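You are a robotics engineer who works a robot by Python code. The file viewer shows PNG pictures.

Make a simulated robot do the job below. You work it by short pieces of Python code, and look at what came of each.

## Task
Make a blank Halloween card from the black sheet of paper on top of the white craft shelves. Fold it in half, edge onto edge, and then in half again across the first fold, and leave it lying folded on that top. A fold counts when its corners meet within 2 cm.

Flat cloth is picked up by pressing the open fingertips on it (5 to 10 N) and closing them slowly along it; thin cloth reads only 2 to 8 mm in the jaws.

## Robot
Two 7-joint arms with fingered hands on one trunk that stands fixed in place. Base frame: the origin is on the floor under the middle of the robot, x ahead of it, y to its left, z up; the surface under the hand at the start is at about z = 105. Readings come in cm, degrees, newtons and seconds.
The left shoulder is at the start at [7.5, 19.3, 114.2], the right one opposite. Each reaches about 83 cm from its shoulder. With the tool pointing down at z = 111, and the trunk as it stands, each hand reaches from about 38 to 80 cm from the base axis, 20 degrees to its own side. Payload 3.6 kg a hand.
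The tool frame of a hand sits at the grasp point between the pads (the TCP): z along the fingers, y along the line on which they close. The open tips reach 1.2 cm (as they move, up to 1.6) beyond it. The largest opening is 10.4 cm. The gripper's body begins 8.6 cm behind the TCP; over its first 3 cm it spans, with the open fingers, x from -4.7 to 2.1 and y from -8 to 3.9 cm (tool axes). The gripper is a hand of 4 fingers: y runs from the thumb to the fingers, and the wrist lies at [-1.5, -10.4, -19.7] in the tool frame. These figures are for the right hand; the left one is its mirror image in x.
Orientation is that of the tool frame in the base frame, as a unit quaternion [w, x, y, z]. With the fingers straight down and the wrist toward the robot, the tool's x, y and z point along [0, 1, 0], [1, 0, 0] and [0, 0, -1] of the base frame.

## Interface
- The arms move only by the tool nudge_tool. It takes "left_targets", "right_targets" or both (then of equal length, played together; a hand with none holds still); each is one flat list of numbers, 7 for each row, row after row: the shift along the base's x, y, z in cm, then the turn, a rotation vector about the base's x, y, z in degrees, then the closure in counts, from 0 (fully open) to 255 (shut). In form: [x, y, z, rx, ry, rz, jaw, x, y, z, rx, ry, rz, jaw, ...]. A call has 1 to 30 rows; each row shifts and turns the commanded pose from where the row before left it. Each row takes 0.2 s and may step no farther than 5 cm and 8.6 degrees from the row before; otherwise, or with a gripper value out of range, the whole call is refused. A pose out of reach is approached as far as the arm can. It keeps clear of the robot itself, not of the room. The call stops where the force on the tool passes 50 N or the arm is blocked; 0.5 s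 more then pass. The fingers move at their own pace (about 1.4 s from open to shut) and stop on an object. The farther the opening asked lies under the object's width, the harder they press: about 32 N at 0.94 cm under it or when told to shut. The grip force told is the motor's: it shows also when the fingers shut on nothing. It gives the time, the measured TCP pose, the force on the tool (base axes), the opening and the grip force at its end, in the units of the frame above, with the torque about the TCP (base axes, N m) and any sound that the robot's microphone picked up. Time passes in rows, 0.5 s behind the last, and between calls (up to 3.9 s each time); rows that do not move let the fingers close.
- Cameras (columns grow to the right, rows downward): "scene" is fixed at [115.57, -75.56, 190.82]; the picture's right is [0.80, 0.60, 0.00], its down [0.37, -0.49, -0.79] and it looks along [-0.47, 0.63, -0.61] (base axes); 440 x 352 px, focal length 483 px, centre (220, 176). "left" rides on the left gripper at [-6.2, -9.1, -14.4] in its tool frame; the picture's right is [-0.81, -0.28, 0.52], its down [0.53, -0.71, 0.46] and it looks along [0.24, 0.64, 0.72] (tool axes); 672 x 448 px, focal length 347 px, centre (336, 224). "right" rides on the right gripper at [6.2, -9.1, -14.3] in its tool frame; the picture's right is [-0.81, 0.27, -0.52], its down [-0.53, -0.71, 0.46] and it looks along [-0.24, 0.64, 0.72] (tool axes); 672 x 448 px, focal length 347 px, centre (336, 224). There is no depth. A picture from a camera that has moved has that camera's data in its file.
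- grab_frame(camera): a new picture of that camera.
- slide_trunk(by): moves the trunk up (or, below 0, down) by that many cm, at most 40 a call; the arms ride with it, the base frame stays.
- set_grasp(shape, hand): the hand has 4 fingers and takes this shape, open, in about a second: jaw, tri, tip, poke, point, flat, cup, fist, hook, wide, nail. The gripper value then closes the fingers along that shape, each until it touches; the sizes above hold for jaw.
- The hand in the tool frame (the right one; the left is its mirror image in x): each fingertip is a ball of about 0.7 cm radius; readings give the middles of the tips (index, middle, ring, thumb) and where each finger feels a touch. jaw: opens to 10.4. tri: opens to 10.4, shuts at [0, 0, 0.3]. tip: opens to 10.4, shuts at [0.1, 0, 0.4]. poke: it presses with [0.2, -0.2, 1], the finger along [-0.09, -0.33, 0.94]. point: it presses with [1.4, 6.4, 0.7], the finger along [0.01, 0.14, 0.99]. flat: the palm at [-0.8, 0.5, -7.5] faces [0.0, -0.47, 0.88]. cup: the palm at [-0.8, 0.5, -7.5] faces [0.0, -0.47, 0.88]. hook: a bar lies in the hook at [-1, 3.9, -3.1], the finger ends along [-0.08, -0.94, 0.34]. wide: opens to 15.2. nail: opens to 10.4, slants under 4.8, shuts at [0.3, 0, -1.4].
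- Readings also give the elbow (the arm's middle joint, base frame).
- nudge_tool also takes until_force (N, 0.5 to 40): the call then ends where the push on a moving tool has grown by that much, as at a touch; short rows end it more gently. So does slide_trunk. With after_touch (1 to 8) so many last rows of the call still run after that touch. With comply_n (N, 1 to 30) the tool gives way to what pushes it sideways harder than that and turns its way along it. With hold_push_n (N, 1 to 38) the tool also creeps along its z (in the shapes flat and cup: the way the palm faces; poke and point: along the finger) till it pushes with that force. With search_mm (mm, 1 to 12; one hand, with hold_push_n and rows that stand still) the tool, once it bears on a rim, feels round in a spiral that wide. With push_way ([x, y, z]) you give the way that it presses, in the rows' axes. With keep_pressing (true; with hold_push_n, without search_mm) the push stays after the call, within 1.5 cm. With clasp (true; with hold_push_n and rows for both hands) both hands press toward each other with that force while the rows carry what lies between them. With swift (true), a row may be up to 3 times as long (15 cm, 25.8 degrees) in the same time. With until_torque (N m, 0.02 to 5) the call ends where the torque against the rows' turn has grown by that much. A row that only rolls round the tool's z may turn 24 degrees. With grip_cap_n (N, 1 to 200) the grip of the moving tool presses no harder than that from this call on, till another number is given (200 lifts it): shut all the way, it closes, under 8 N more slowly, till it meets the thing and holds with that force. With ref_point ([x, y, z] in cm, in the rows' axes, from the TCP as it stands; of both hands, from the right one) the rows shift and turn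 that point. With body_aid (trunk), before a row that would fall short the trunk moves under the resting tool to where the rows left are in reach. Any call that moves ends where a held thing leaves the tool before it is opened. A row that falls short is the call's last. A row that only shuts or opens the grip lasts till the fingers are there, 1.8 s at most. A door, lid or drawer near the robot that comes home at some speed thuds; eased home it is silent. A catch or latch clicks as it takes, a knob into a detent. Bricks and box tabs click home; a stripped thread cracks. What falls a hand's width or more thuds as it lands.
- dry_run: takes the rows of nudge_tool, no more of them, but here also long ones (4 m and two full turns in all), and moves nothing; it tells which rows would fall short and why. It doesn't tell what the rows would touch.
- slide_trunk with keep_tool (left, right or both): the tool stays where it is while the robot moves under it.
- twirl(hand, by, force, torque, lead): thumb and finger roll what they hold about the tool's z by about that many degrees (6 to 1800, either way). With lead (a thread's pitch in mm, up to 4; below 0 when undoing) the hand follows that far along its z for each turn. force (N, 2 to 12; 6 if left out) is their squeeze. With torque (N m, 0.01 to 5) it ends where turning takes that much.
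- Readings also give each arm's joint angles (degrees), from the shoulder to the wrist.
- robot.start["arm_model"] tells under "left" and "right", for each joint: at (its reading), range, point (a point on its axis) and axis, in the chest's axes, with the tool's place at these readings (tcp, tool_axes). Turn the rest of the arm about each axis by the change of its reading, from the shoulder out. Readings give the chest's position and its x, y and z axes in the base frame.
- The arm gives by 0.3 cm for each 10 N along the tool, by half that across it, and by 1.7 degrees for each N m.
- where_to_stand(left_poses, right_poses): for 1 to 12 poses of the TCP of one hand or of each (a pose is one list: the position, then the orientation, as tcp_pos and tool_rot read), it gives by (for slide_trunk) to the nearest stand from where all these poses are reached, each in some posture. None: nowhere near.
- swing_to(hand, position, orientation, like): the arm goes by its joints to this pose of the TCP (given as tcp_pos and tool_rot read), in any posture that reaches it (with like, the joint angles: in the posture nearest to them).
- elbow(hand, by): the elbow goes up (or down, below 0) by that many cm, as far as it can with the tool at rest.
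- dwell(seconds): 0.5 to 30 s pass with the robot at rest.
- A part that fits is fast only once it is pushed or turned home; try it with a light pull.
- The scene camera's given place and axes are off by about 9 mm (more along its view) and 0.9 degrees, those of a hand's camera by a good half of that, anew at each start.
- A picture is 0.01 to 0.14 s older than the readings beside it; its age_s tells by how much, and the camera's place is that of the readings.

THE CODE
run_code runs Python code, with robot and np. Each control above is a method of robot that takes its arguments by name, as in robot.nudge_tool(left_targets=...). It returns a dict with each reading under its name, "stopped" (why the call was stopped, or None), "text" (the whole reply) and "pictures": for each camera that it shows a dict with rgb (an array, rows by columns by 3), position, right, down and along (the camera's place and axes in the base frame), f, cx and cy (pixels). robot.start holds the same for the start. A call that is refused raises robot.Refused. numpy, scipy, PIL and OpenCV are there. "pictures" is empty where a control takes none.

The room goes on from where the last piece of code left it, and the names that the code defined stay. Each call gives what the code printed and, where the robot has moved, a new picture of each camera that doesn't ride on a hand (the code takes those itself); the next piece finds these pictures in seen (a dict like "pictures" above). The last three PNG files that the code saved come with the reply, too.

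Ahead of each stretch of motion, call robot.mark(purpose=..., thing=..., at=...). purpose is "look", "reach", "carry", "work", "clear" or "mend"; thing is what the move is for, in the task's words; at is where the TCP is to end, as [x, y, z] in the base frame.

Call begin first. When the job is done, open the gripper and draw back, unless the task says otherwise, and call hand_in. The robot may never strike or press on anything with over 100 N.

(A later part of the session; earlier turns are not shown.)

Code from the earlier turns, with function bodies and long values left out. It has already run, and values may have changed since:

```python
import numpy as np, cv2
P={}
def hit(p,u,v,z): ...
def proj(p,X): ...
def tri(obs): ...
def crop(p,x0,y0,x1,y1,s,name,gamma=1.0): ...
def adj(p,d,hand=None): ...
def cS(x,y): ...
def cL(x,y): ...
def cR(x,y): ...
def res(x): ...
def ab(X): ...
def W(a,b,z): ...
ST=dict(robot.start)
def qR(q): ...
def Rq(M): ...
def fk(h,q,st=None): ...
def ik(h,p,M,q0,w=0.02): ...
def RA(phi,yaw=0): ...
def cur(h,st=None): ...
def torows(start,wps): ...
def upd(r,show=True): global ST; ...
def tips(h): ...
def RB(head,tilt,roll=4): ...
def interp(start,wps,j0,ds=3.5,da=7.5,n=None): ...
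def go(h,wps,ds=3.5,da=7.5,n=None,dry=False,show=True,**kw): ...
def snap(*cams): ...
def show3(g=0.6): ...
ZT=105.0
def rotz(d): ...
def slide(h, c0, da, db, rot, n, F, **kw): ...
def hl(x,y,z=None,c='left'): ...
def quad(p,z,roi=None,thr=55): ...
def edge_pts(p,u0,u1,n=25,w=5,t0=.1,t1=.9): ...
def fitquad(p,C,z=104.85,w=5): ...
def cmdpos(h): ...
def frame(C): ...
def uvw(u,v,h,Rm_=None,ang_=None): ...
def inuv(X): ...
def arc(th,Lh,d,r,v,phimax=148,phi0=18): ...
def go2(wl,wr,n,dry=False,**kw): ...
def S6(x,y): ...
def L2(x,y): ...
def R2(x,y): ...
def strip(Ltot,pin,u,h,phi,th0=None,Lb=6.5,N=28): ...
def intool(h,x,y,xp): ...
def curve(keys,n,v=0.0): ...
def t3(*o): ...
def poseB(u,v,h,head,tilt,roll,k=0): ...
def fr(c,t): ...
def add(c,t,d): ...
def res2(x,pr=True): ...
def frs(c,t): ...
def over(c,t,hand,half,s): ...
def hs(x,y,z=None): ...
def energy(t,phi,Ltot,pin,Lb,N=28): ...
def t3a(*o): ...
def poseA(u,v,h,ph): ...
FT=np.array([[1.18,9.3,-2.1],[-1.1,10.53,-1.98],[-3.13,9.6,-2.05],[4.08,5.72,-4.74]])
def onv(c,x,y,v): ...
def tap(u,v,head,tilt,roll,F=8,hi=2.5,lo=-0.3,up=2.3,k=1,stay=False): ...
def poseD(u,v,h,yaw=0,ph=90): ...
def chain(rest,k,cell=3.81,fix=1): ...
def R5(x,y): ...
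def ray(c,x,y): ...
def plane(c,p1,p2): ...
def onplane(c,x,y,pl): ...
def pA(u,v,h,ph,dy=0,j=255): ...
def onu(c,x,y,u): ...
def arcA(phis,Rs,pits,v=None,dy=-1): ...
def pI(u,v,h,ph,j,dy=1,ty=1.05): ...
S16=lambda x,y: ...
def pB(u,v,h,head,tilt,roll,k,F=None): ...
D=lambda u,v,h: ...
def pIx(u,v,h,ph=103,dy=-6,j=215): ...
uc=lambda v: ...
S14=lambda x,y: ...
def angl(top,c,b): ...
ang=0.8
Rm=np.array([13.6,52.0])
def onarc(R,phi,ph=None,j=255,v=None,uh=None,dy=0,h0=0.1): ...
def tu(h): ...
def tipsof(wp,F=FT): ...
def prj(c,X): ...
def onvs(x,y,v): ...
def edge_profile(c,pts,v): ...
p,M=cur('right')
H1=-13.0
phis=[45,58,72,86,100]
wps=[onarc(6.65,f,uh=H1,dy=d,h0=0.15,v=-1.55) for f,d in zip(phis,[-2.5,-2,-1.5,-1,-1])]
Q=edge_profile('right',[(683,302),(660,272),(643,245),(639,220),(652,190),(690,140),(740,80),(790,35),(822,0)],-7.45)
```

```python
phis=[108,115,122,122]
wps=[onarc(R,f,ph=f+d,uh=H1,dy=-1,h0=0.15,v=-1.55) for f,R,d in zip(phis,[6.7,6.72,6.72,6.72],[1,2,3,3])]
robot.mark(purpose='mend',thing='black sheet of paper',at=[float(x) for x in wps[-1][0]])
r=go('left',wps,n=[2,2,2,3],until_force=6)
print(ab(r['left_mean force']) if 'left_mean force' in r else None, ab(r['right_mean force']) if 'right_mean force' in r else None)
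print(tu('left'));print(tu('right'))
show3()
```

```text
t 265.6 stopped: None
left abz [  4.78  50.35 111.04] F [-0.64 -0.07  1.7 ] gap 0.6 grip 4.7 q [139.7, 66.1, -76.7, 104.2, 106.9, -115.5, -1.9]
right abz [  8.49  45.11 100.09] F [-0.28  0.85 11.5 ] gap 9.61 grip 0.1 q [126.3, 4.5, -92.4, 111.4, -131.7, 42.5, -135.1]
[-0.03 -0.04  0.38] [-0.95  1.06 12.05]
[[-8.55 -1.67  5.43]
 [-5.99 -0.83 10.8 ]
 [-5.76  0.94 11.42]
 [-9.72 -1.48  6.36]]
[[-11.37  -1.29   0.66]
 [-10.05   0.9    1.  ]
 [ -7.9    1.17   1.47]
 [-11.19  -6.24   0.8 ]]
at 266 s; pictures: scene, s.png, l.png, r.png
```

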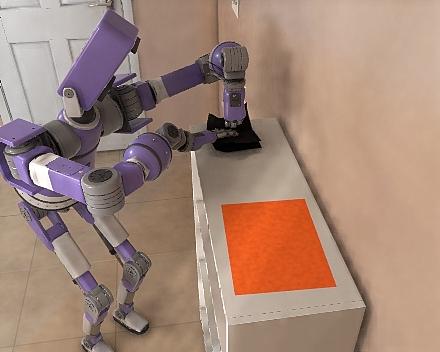

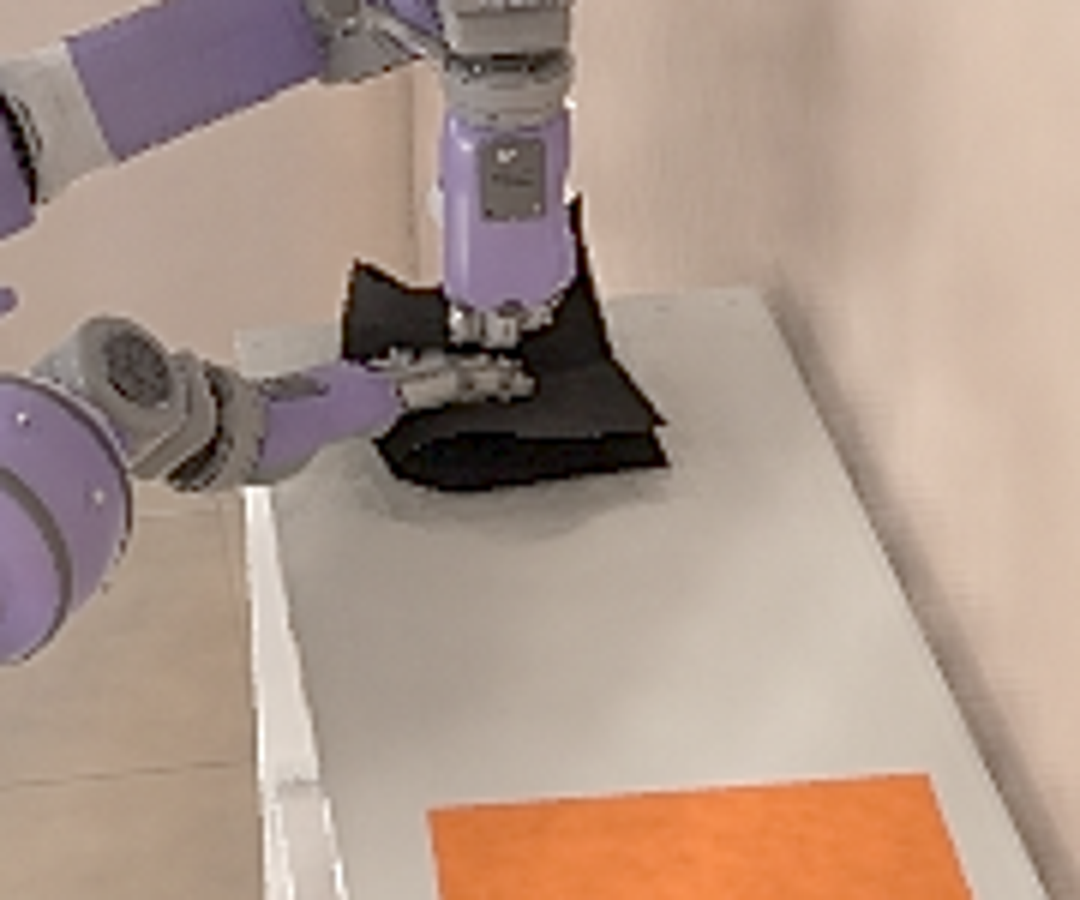

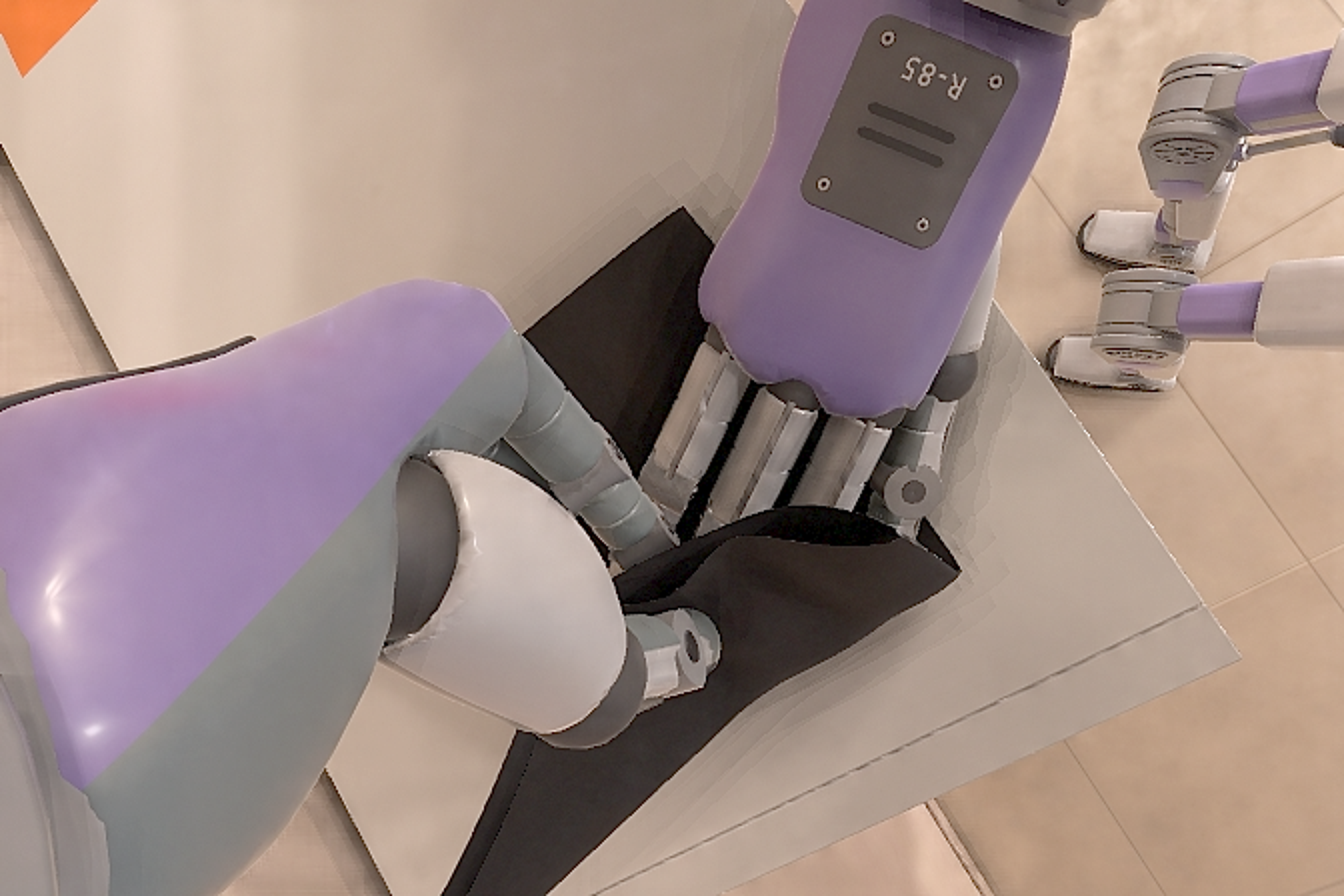

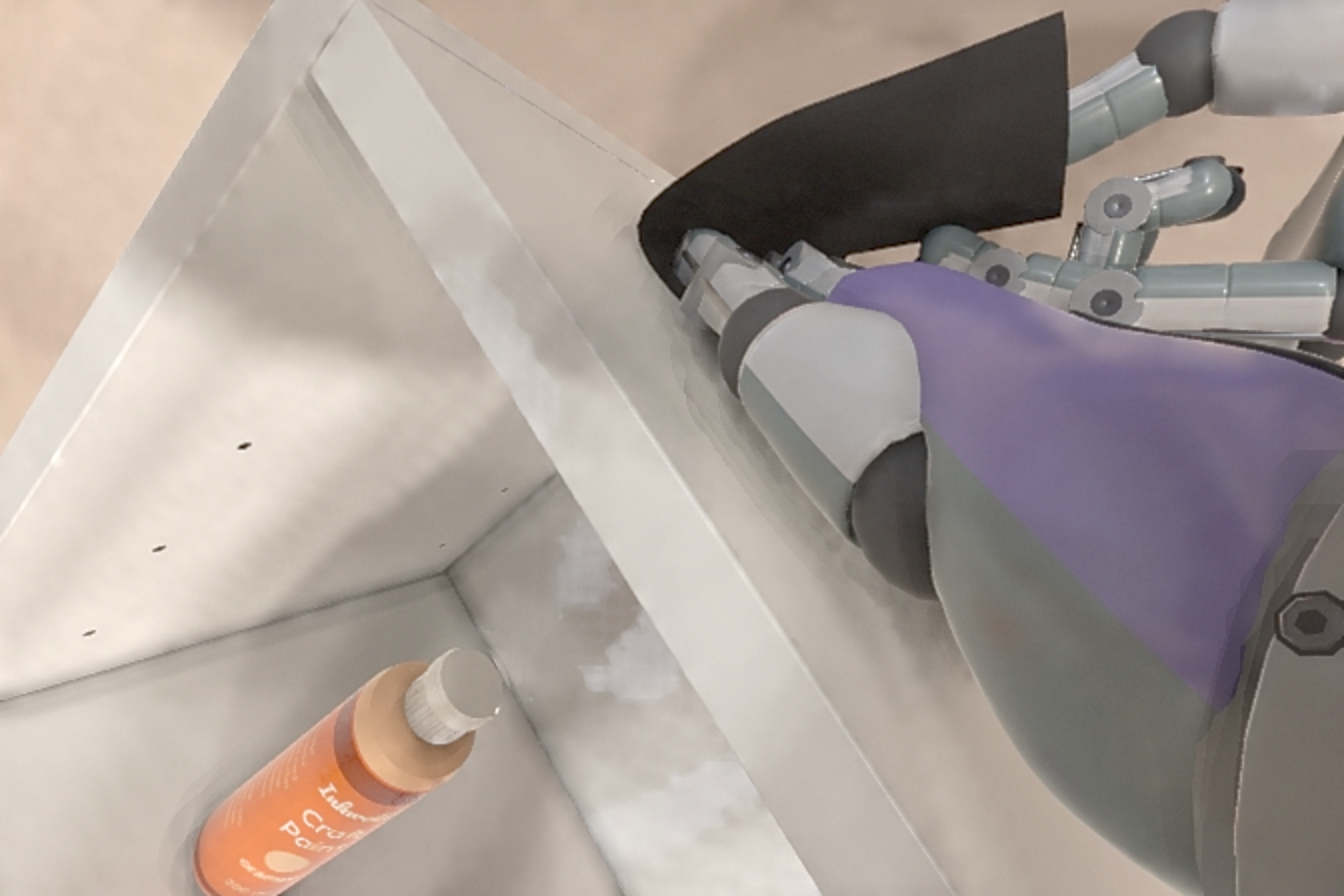

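```python
print('nose',t3(L2(961,570),R2(638,232)))
Q=edge_profile('right',[(683,302),(660,272),(643,248),(638,228),(650,203),(690,172),(740,140),(790,116),(900,72),(1000,35),(1062,13)],-7.4);print(np.round(Q,2))
print('near corner',t3(L2(900,533),S6(357,262),R2(1062,13)))
for p in [(961,570),(900,612),(850,645),(800,672),(760,698),(700,752)]:
    print(p,[np.round(inuv(hit(P['left'],p[0]/2,p[1]/2,ZT+h)),2) for h in (0.5,1.5,3)])
print('base near corner',t3(L2(684,207),S6(378,440)), inuv(hit(P['left'],342,103.5,ZT+1)))
crop(P['left'],170,200,520,448,4,'l.png',0.4)
crop(P['scene'],195,85,275,160,14,'s.png',0.45)
```

```text
nose (array([-12.76,  -7.33,   0.22]), [array([-3.2, -2. ]), array([-2.3, -4. ])])
[[-10.44  -7.4    0.11]
 [-11.37  -7.4    0.08]
 [-12.1   -7.4    0.09]
 [-12.56  -7.4    0.28]
 [-12.79  -7.4    0.86]
 [-12.62  -7.4    2.  ]
 [-12.3   -7.4    3.26]
 [-11.88  -7.4    4.34]
 [-10.9   -7.4    6.37]
 [-10.08  -7.4    7.97]
 [ -9.6   -7.4    8.86]]
near corner (array([-9.71, -7.06,  8.92]), [array([ 3.9, -2.8]), array([ 0.5, -0.2]), array([-1.4,  1.3])])
(961, 570) [array([-12.89,  -7.41,   0.5 ]), array([-12.65,  -7.42,   1.5 ]), array([-12.29,  -7.42,   3.  ])]
(900, 612) [array([-13.1 ,  -5.21,   0.5 ]), array([-12.85,  -5.32,   1.5 ]), array([-12.47,  -5.47,   3.  ])]
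(850, 645) [array([-13.24,  -3.35,   0.5 ]), array([-12.98,  -3.54,   1.5 ]), array([-12.6 ,  -3.82,   3.  ])]
(800, 672) [array([-13.22,  -1.52,   0.5 ]), array([-12.96,  -1.79,   1.5 ]), array([-12.58,  -2.19,   3.  ])]
(760, 698) [array([-13.33,   0.07,   0.5 ]), array([-13.07,  -0.27,   1.5 ]), array([-12.68,  -0.78,   3.  ])]
(700, 752) [array([-13.92,   2.86,   0.5 ]), array([-13.63,   2.39,   1.5 ]), array([-13.2 ,   1.69,   3.  ])]
base near corner (array([-0.16, -7.2 ,  4.03]), [array([ 7.3, -4.4]), array([ 1.5, -0.2])]) [ 1.12 -6.64  1.  ]
at 266 s; pictures: l.png, s.png
```

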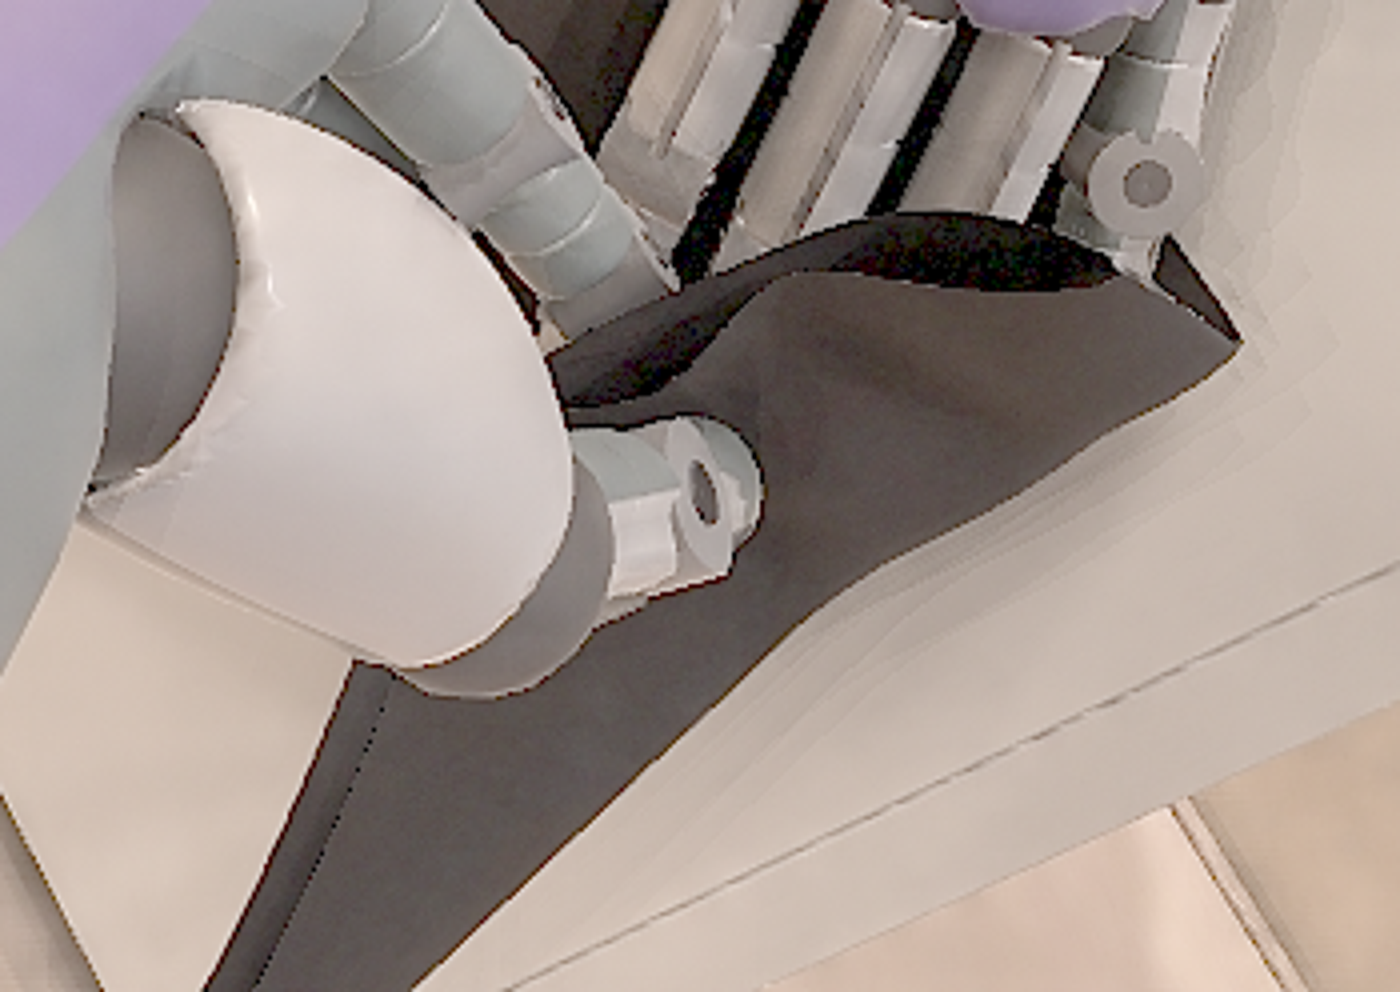

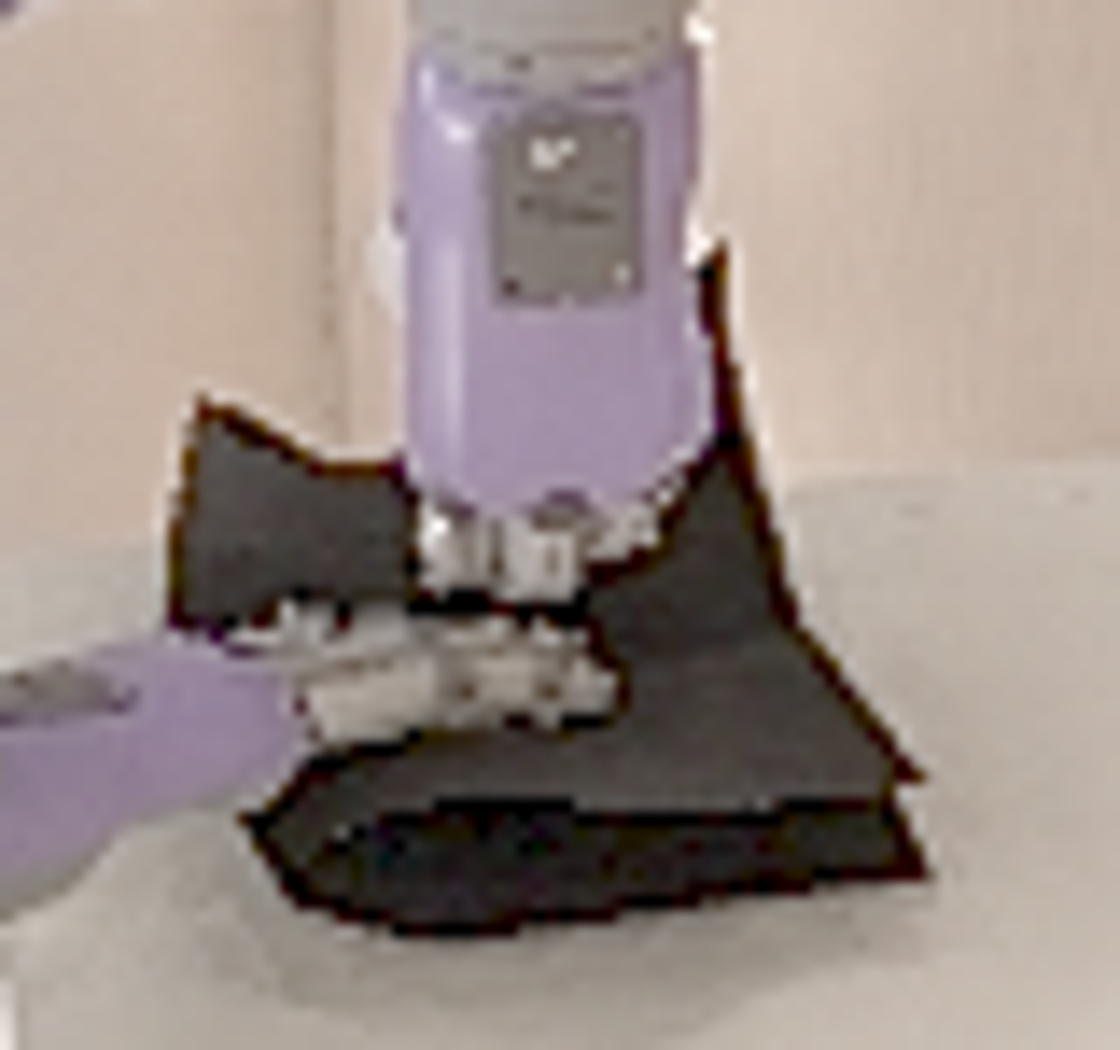

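```python
p,M=cur('right')
wr=[(p+D(0.3,-0.1,0.7),M,0),(p+D(2.2,-0.6,1.5),M,0),pB(-5.8,-4.0,2.7,22,10.5,-5,0,FT),pB(-2.6,-6.0,2.6,12,12,0,0,FT)]
a0=cur('left')+(255,)
wl=[pA(-9.35,-1.55,6.1,123,-1),pA(-9.1,-1.55,7.3,116,-1),pA(-8.7,-1.55,7.9,111,-1),pA(-8.7,-1.55,7.9,111,-1)]
print(tipsof(wr[-1]))
go2(wl,wr,([2,3,3,3],[2,3,3,3]),dry=True)
robot.mark(purpose='mend',thing='black sheet of paper',at=[float(x) for x in wr[-1][0]])
r=go2(wl,wr,([2,3,3,3],[2,3,3,3]))
print(tu('left'));print(tu('right'))
show3()
```

```text
[[ -2.6   -6.     2.6 ]
 [ -0.62  -4.34   2.82]
 [  1.55  -4.81   2.63]
 [ -4.57 -10.68   4.15]]
11 every row is in reach
left fingertips at the last pose, as now bent (base frame): [[39.6, 31.4, 112.7], [41.1, 31.3, 118.5], [42.4, 32.4, 119.2], [38.8, 32.5, 113.3]]
right fingertips at the last pose, as now bent (base frame): [[40.4, 24.9, 107.2], [42.9, 24.7, 106.8], [44.2, 22.6, 107.2], [36.2, 22.6, 108.3]]
t 268.5 stopped: None
left abz [  5.25  50.58 113.28] F [-0.35  0.92 -0.1 ] gap 0.6 grip 4.2 q [144.0, 72.0, -76.0, 105.4, 110.7, -106.4, -4.6]
right abz [ 14.33  38.08 102.4 ] F [-0.49  0.49 -0.1 ] gap 9.61 grip 0.0 q [130.6, 15.1, -87.5, 126.1, -124.6, 61.1, -114.4]
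[[-7.93 -1.44  7.76]
 [-6.78 -0.59 13.6 ]
 [-6.71  1.18 14.24]
 [-9.29 -1.25  8.38]]
[[ -2.58  -5.76   2.07]
 [ -0.54  -4.16   1.8 ]
 [  1.76  -4.74   2.14]
 [ -4.45 -10.48   3.39]]
at 268 s; pictures: scene, s.png, l.png, r.png
```

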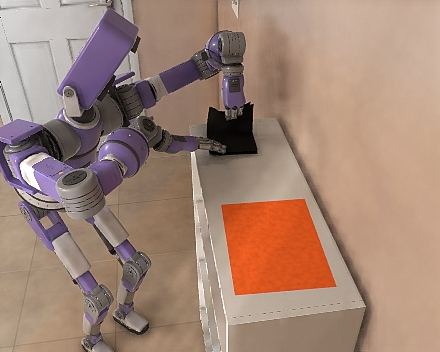

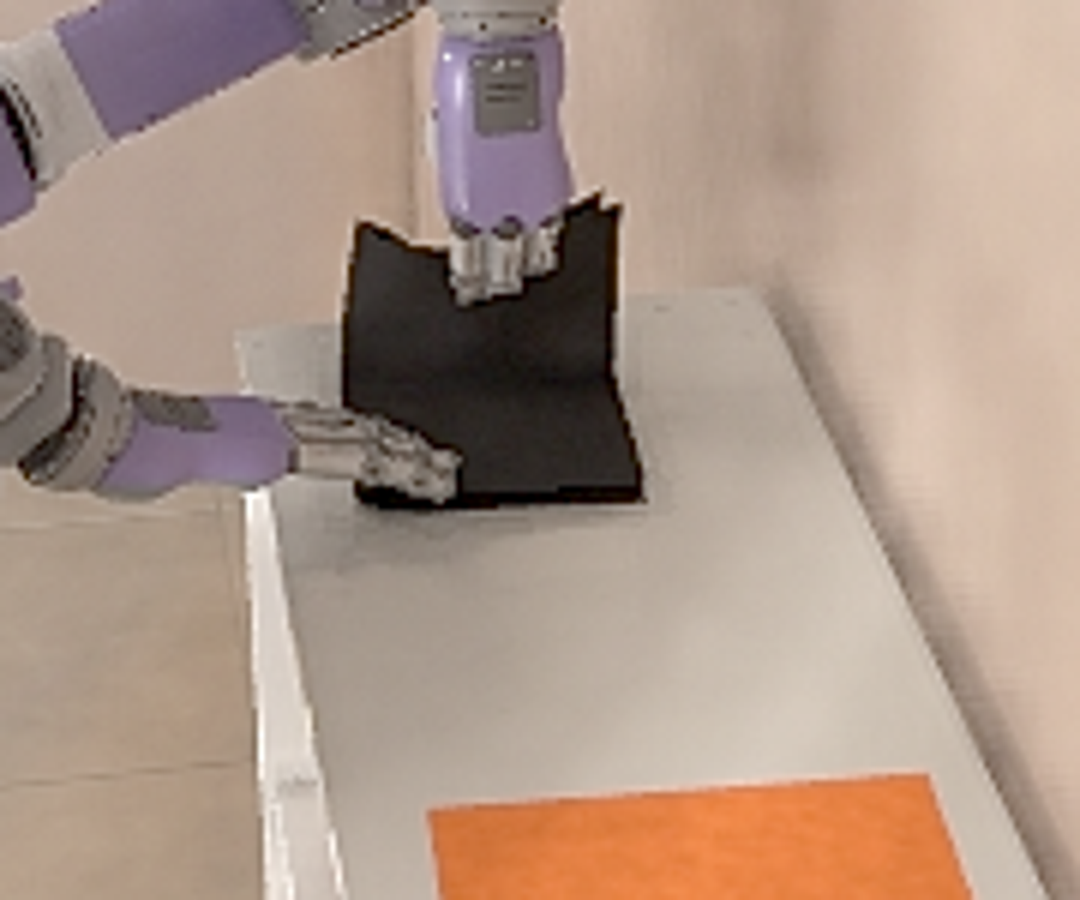

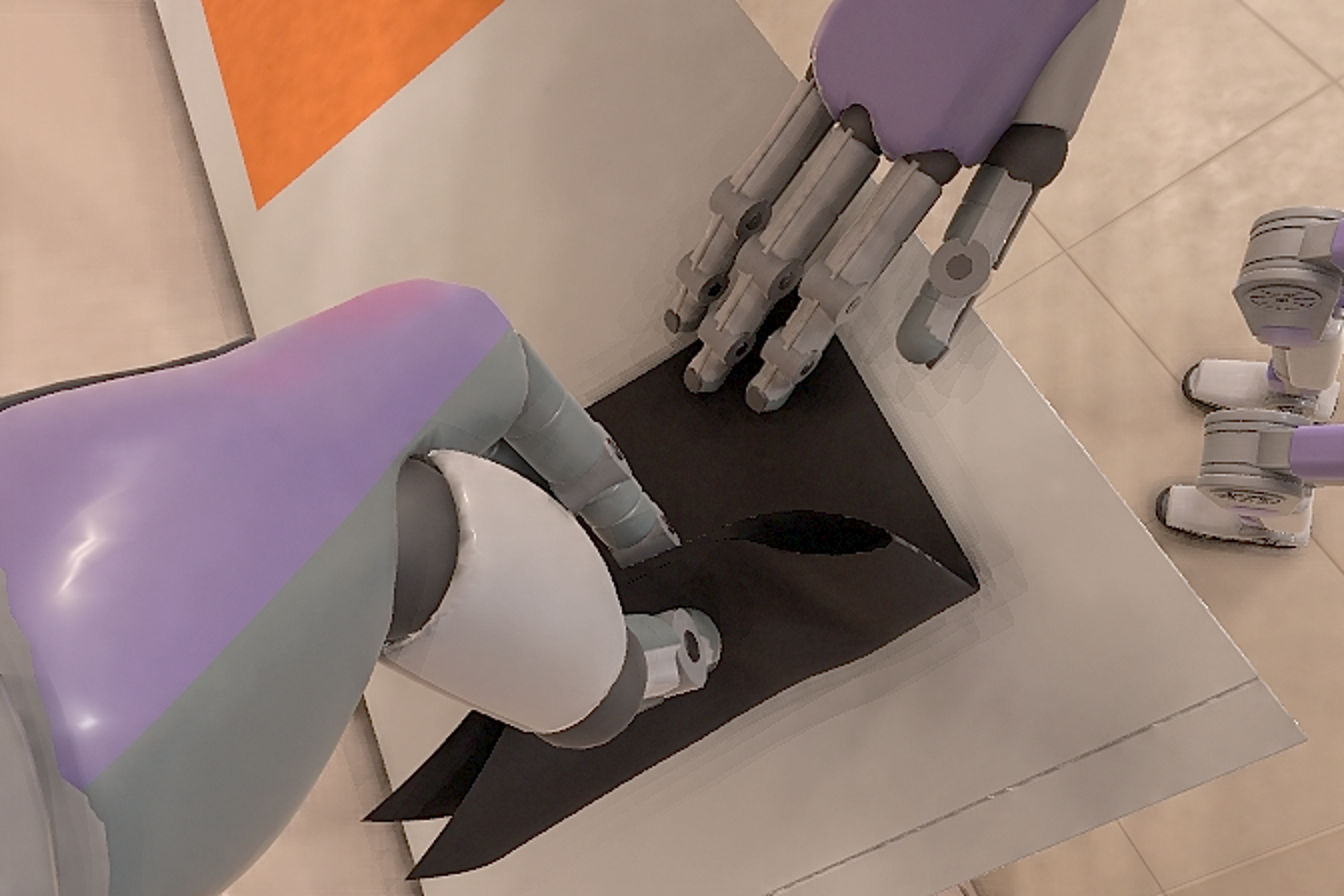

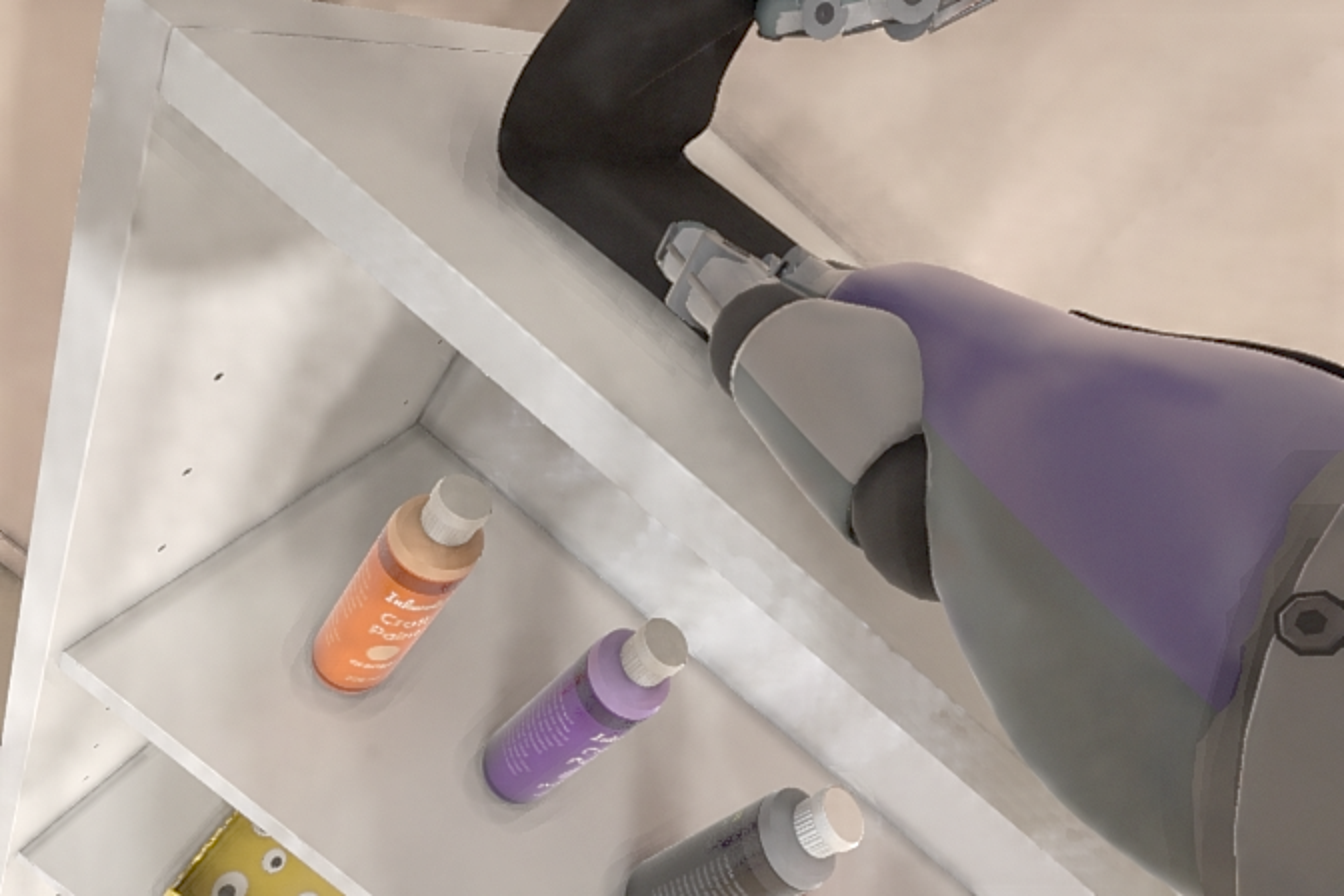

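```python
print('nose near',t3(L2(979,590),R2(503,170)))
print('far right corner',inuv(hit(P['scene'],150+644/6,70+501/6,ZT+0.0)))
print('near right corner',[np.round(inuv(hit(P['scene'],150+357/6,70+497/6,ZT+h)),2) for h in (0.3,1.0)])
print('near edge L',[np.round(inuv(hit(P['left'],x/2,y/2,ZT+h)),2) for (x,y,h) in [(836,335,0.8),(900,445,0.4),(960,555,0.2)]])
print('right edge L',[np.round(inuv(hit(P['left'],x/2,y/2,ZT+h)),2) for (x,y,h) in [(697,342,1.0),(590,406,1.0)]])
print('far crease',t3(R2(684,150),S6(613,378)), t3(R2(684,150),L2(470,713)))
print('flap near corner',t3(L2(892,538),S6(359,222)))
print('flap far corners',t3(L2(363,821),S6(620,203)),t3(L2(407,879),S6(600,192)))
for p in [(705,340),(650,290),(580,235),(520,190),(500,160),(500,125),(515,85),(545,35),(568,0)]:
    print(p,np.round(onv('right',*p,-7.3),2))
crop(P['scene'],195,85,275,160,14,'s.png',0.45)
crop(P['right'],230,0,430,180,6,'r.png',0.4)
```

```text
nose near (array([-11.16,  -7.48,   0.15]), [array([-5.2, -3.9]), array([-5.7, -3.9])])
far right corner [1.84 5.86 0.  ]
near right corner [array([-0.65, -8.73,  0.3 ]), array([ 0.35, -8.87,  1.  ])]
near edge L [array([-1.79, -8.48,  0.8 ]), array([-6.27, -8.15,  0.4 ]), array([-10.31,  -7.74,   0.2 ])]
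right edge L [array([ 1.1 , -4.12,  1.  ]), array([1.56, 0.93, 1.  ])]
far crease (array([-9.34,  6.68,  0.49]), [array([-0.1,  1. ]), array([-0. , -0.3])]) (array([-8.27, 10.65,  0.46]), [array([18.7,  4.8]), array([18.9, 16.6])])
flap near corner (array([-9.81, -6.91, 11.15]), [array([ 3.7, -1.6]), array([ 0.4, -0.1])])
flap far corners (array([-9.29,  6.75, 11.35]), [array([ 3.1, -2.4]), array([ 0.3, -0.4])]) (array([-10.85,   6.06,  11.25]), [array([ 4.1, -3.5]), array([ 0.4, -0.5])])
(705, 340) [-2.95 -7.3   0.25]
(650, 290) [-5.2 -7.3  0.3]
(580, 235) [-7.86 -7.3   0.17]
(520, 190) [-10.1   -7.3   -0.01]
(500, 160) [-11.05  -7.3    0.31]
(500, 125) [-11.52  -7.3    1.14]
(515, 85) [-11.65  -7.3    2.33]
(545, 35) [-11.53  -7.3    3.91]
(568, 0) [-11.41  -7.3    4.98]
at 268 s; pictures: s.png, r.png
```

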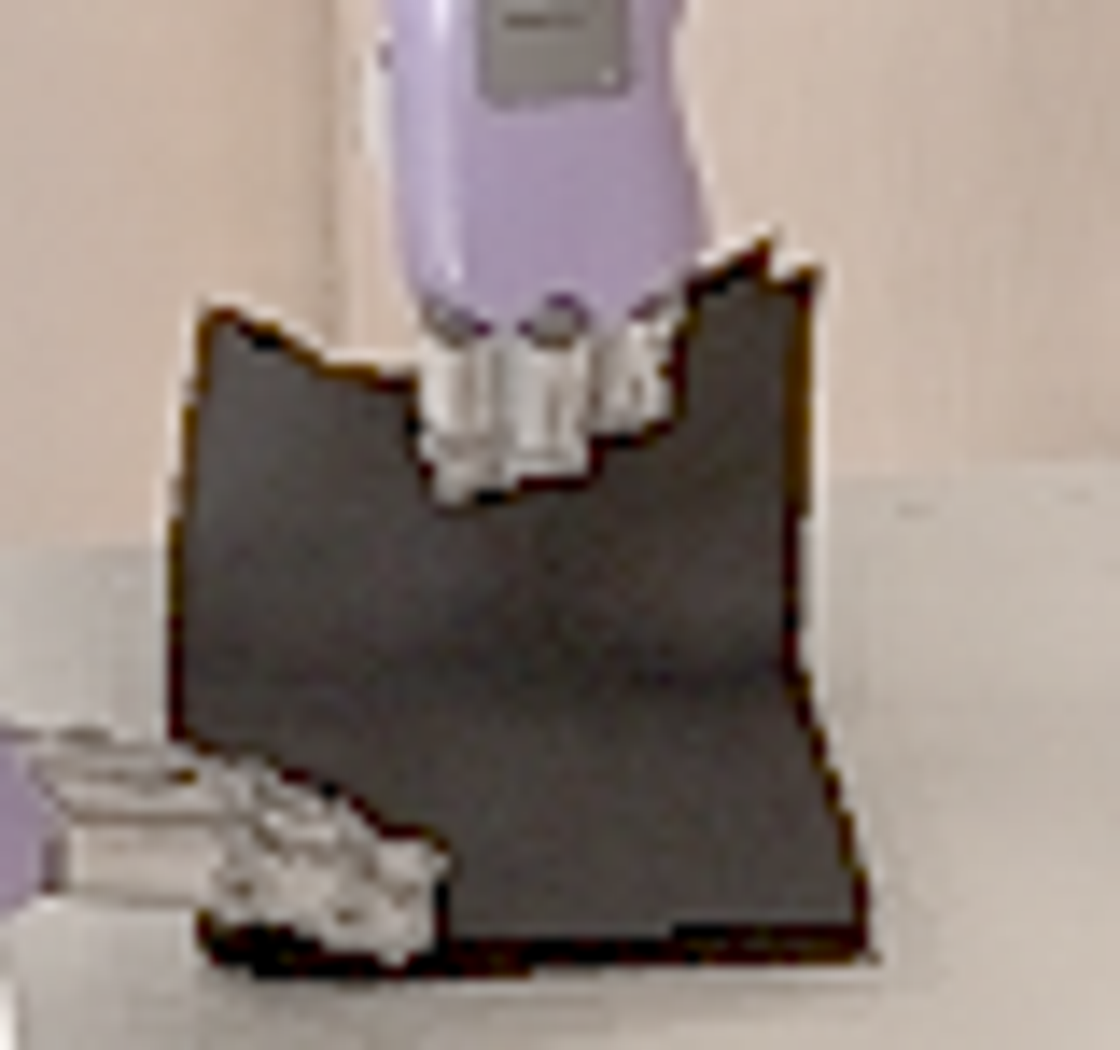

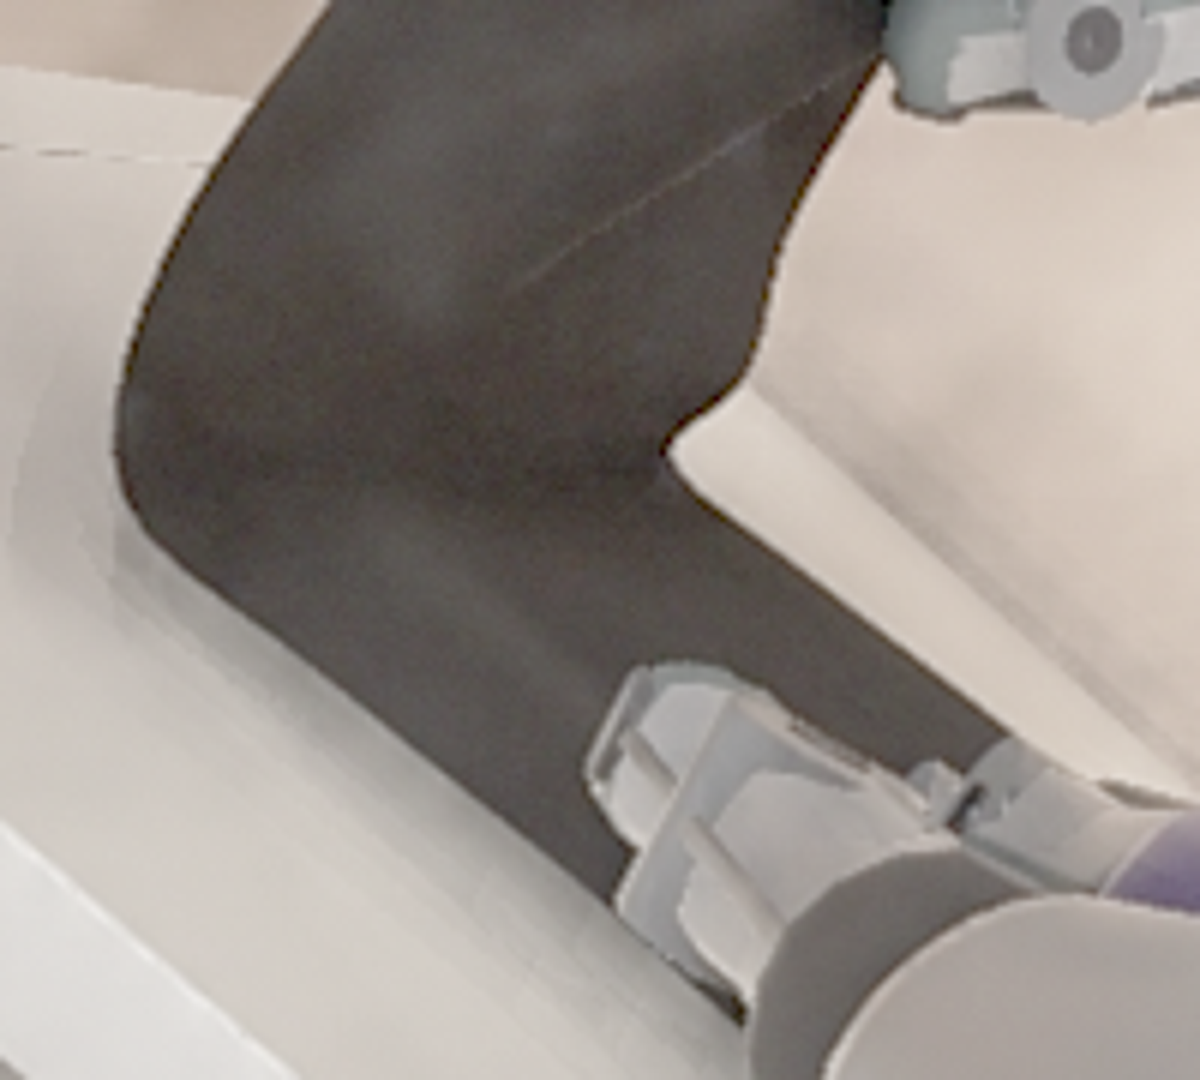

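```python
def reframe(u,v,dang):
    global Rm,ang
    X=ab(uvw(u,v,0));Rm=np.array([X[0],X[1]]);ang=ang+dang;print(Rm,ang)
reframe(1.12,-1.42,-5.8)
print(tu('left'));print(tu('right'))
FC=np.array(ST['right_fingertips']);print(FC)
w=[pB(-2.7,-6.1,1.7,10,13,-3,0,FC),pB(-2.7,-6.2,0.2,10,13,-3,0,FC)]
print(tipsof(w[-1],FC))
go('right',w,n=[2,6],dry=True)
robot.mark(purpose='mend',thing='black sheet of paper',at=[float(x) for x in w[-1][0]])
r=go('right',w,n=[2,6],until_force=7)
print(tu('left'));print(tu('right'))
show3()
```

```text
[14.74 50.6 ] -5.0
[[ -9.    -0.94   7.76]
 [ -7.94   0.03  13.6 ]
 [ -8.05   1.8   14.24]
 [-10.37  -0.88   8.38]]
[[-3.25 -4.69  2.07]
 [-1.38 -2.9   1.8 ]
 [ 0.97 -3.24  2.14]
 [-4.63 -9.58  3.39]]
[[ 1.23  9.53 -2.43]
 [-1.1  10.54 -1.87]
 [-3.23  9.59 -2.43]
 [ 4.06  5.78 -4.77]]
[[ -2.7   -6.2    0.2 ]
 [ -0.59  -4.69   0.04]
 [  1.68  -5.37   0.45]
 [ -4.82 -10.87   1.34]]
8 every row is in reach
right fingertips at the last pose, as now bent (base frame): [[39.7, 23.5, 105.2], [42.2, 22.8, 105.1], [43.1, 20.7, 105.4], [34.7, 22.0, 106.3]]
t 270.9 stopped: None
left abz [  5.25  50.55 113.28] F [ 0.14 -0.57  0.  ] gap 0.6 grip 4.1 q [144.0, 72.0, -76.0, 105.4, 110.6, -106.4, -4.6]
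right abz [ 13.63  36.2  100.54] F [-0.35 -0.21  4.6 ] gap 0.02 grip 0.1 q [130.2, 11.0, -90.0, 132.8, -134.5, 74.0, -99.3]
[[ -9.    -0.96   7.76]
 [ -7.94  -0.    13.6 ]
 [ -8.05   1.77  14.24]
 [-10.37  -0.91   8.38]]
[[ -2.75  -6.2    0.59]
 [ -0.66  -4.69   0.71]
 [  1.63  -5.49   0.65]
 [ -4.97 -11.01   1.37]]
at 271 s; pictures: scene, s.png, l.png, r.png
```

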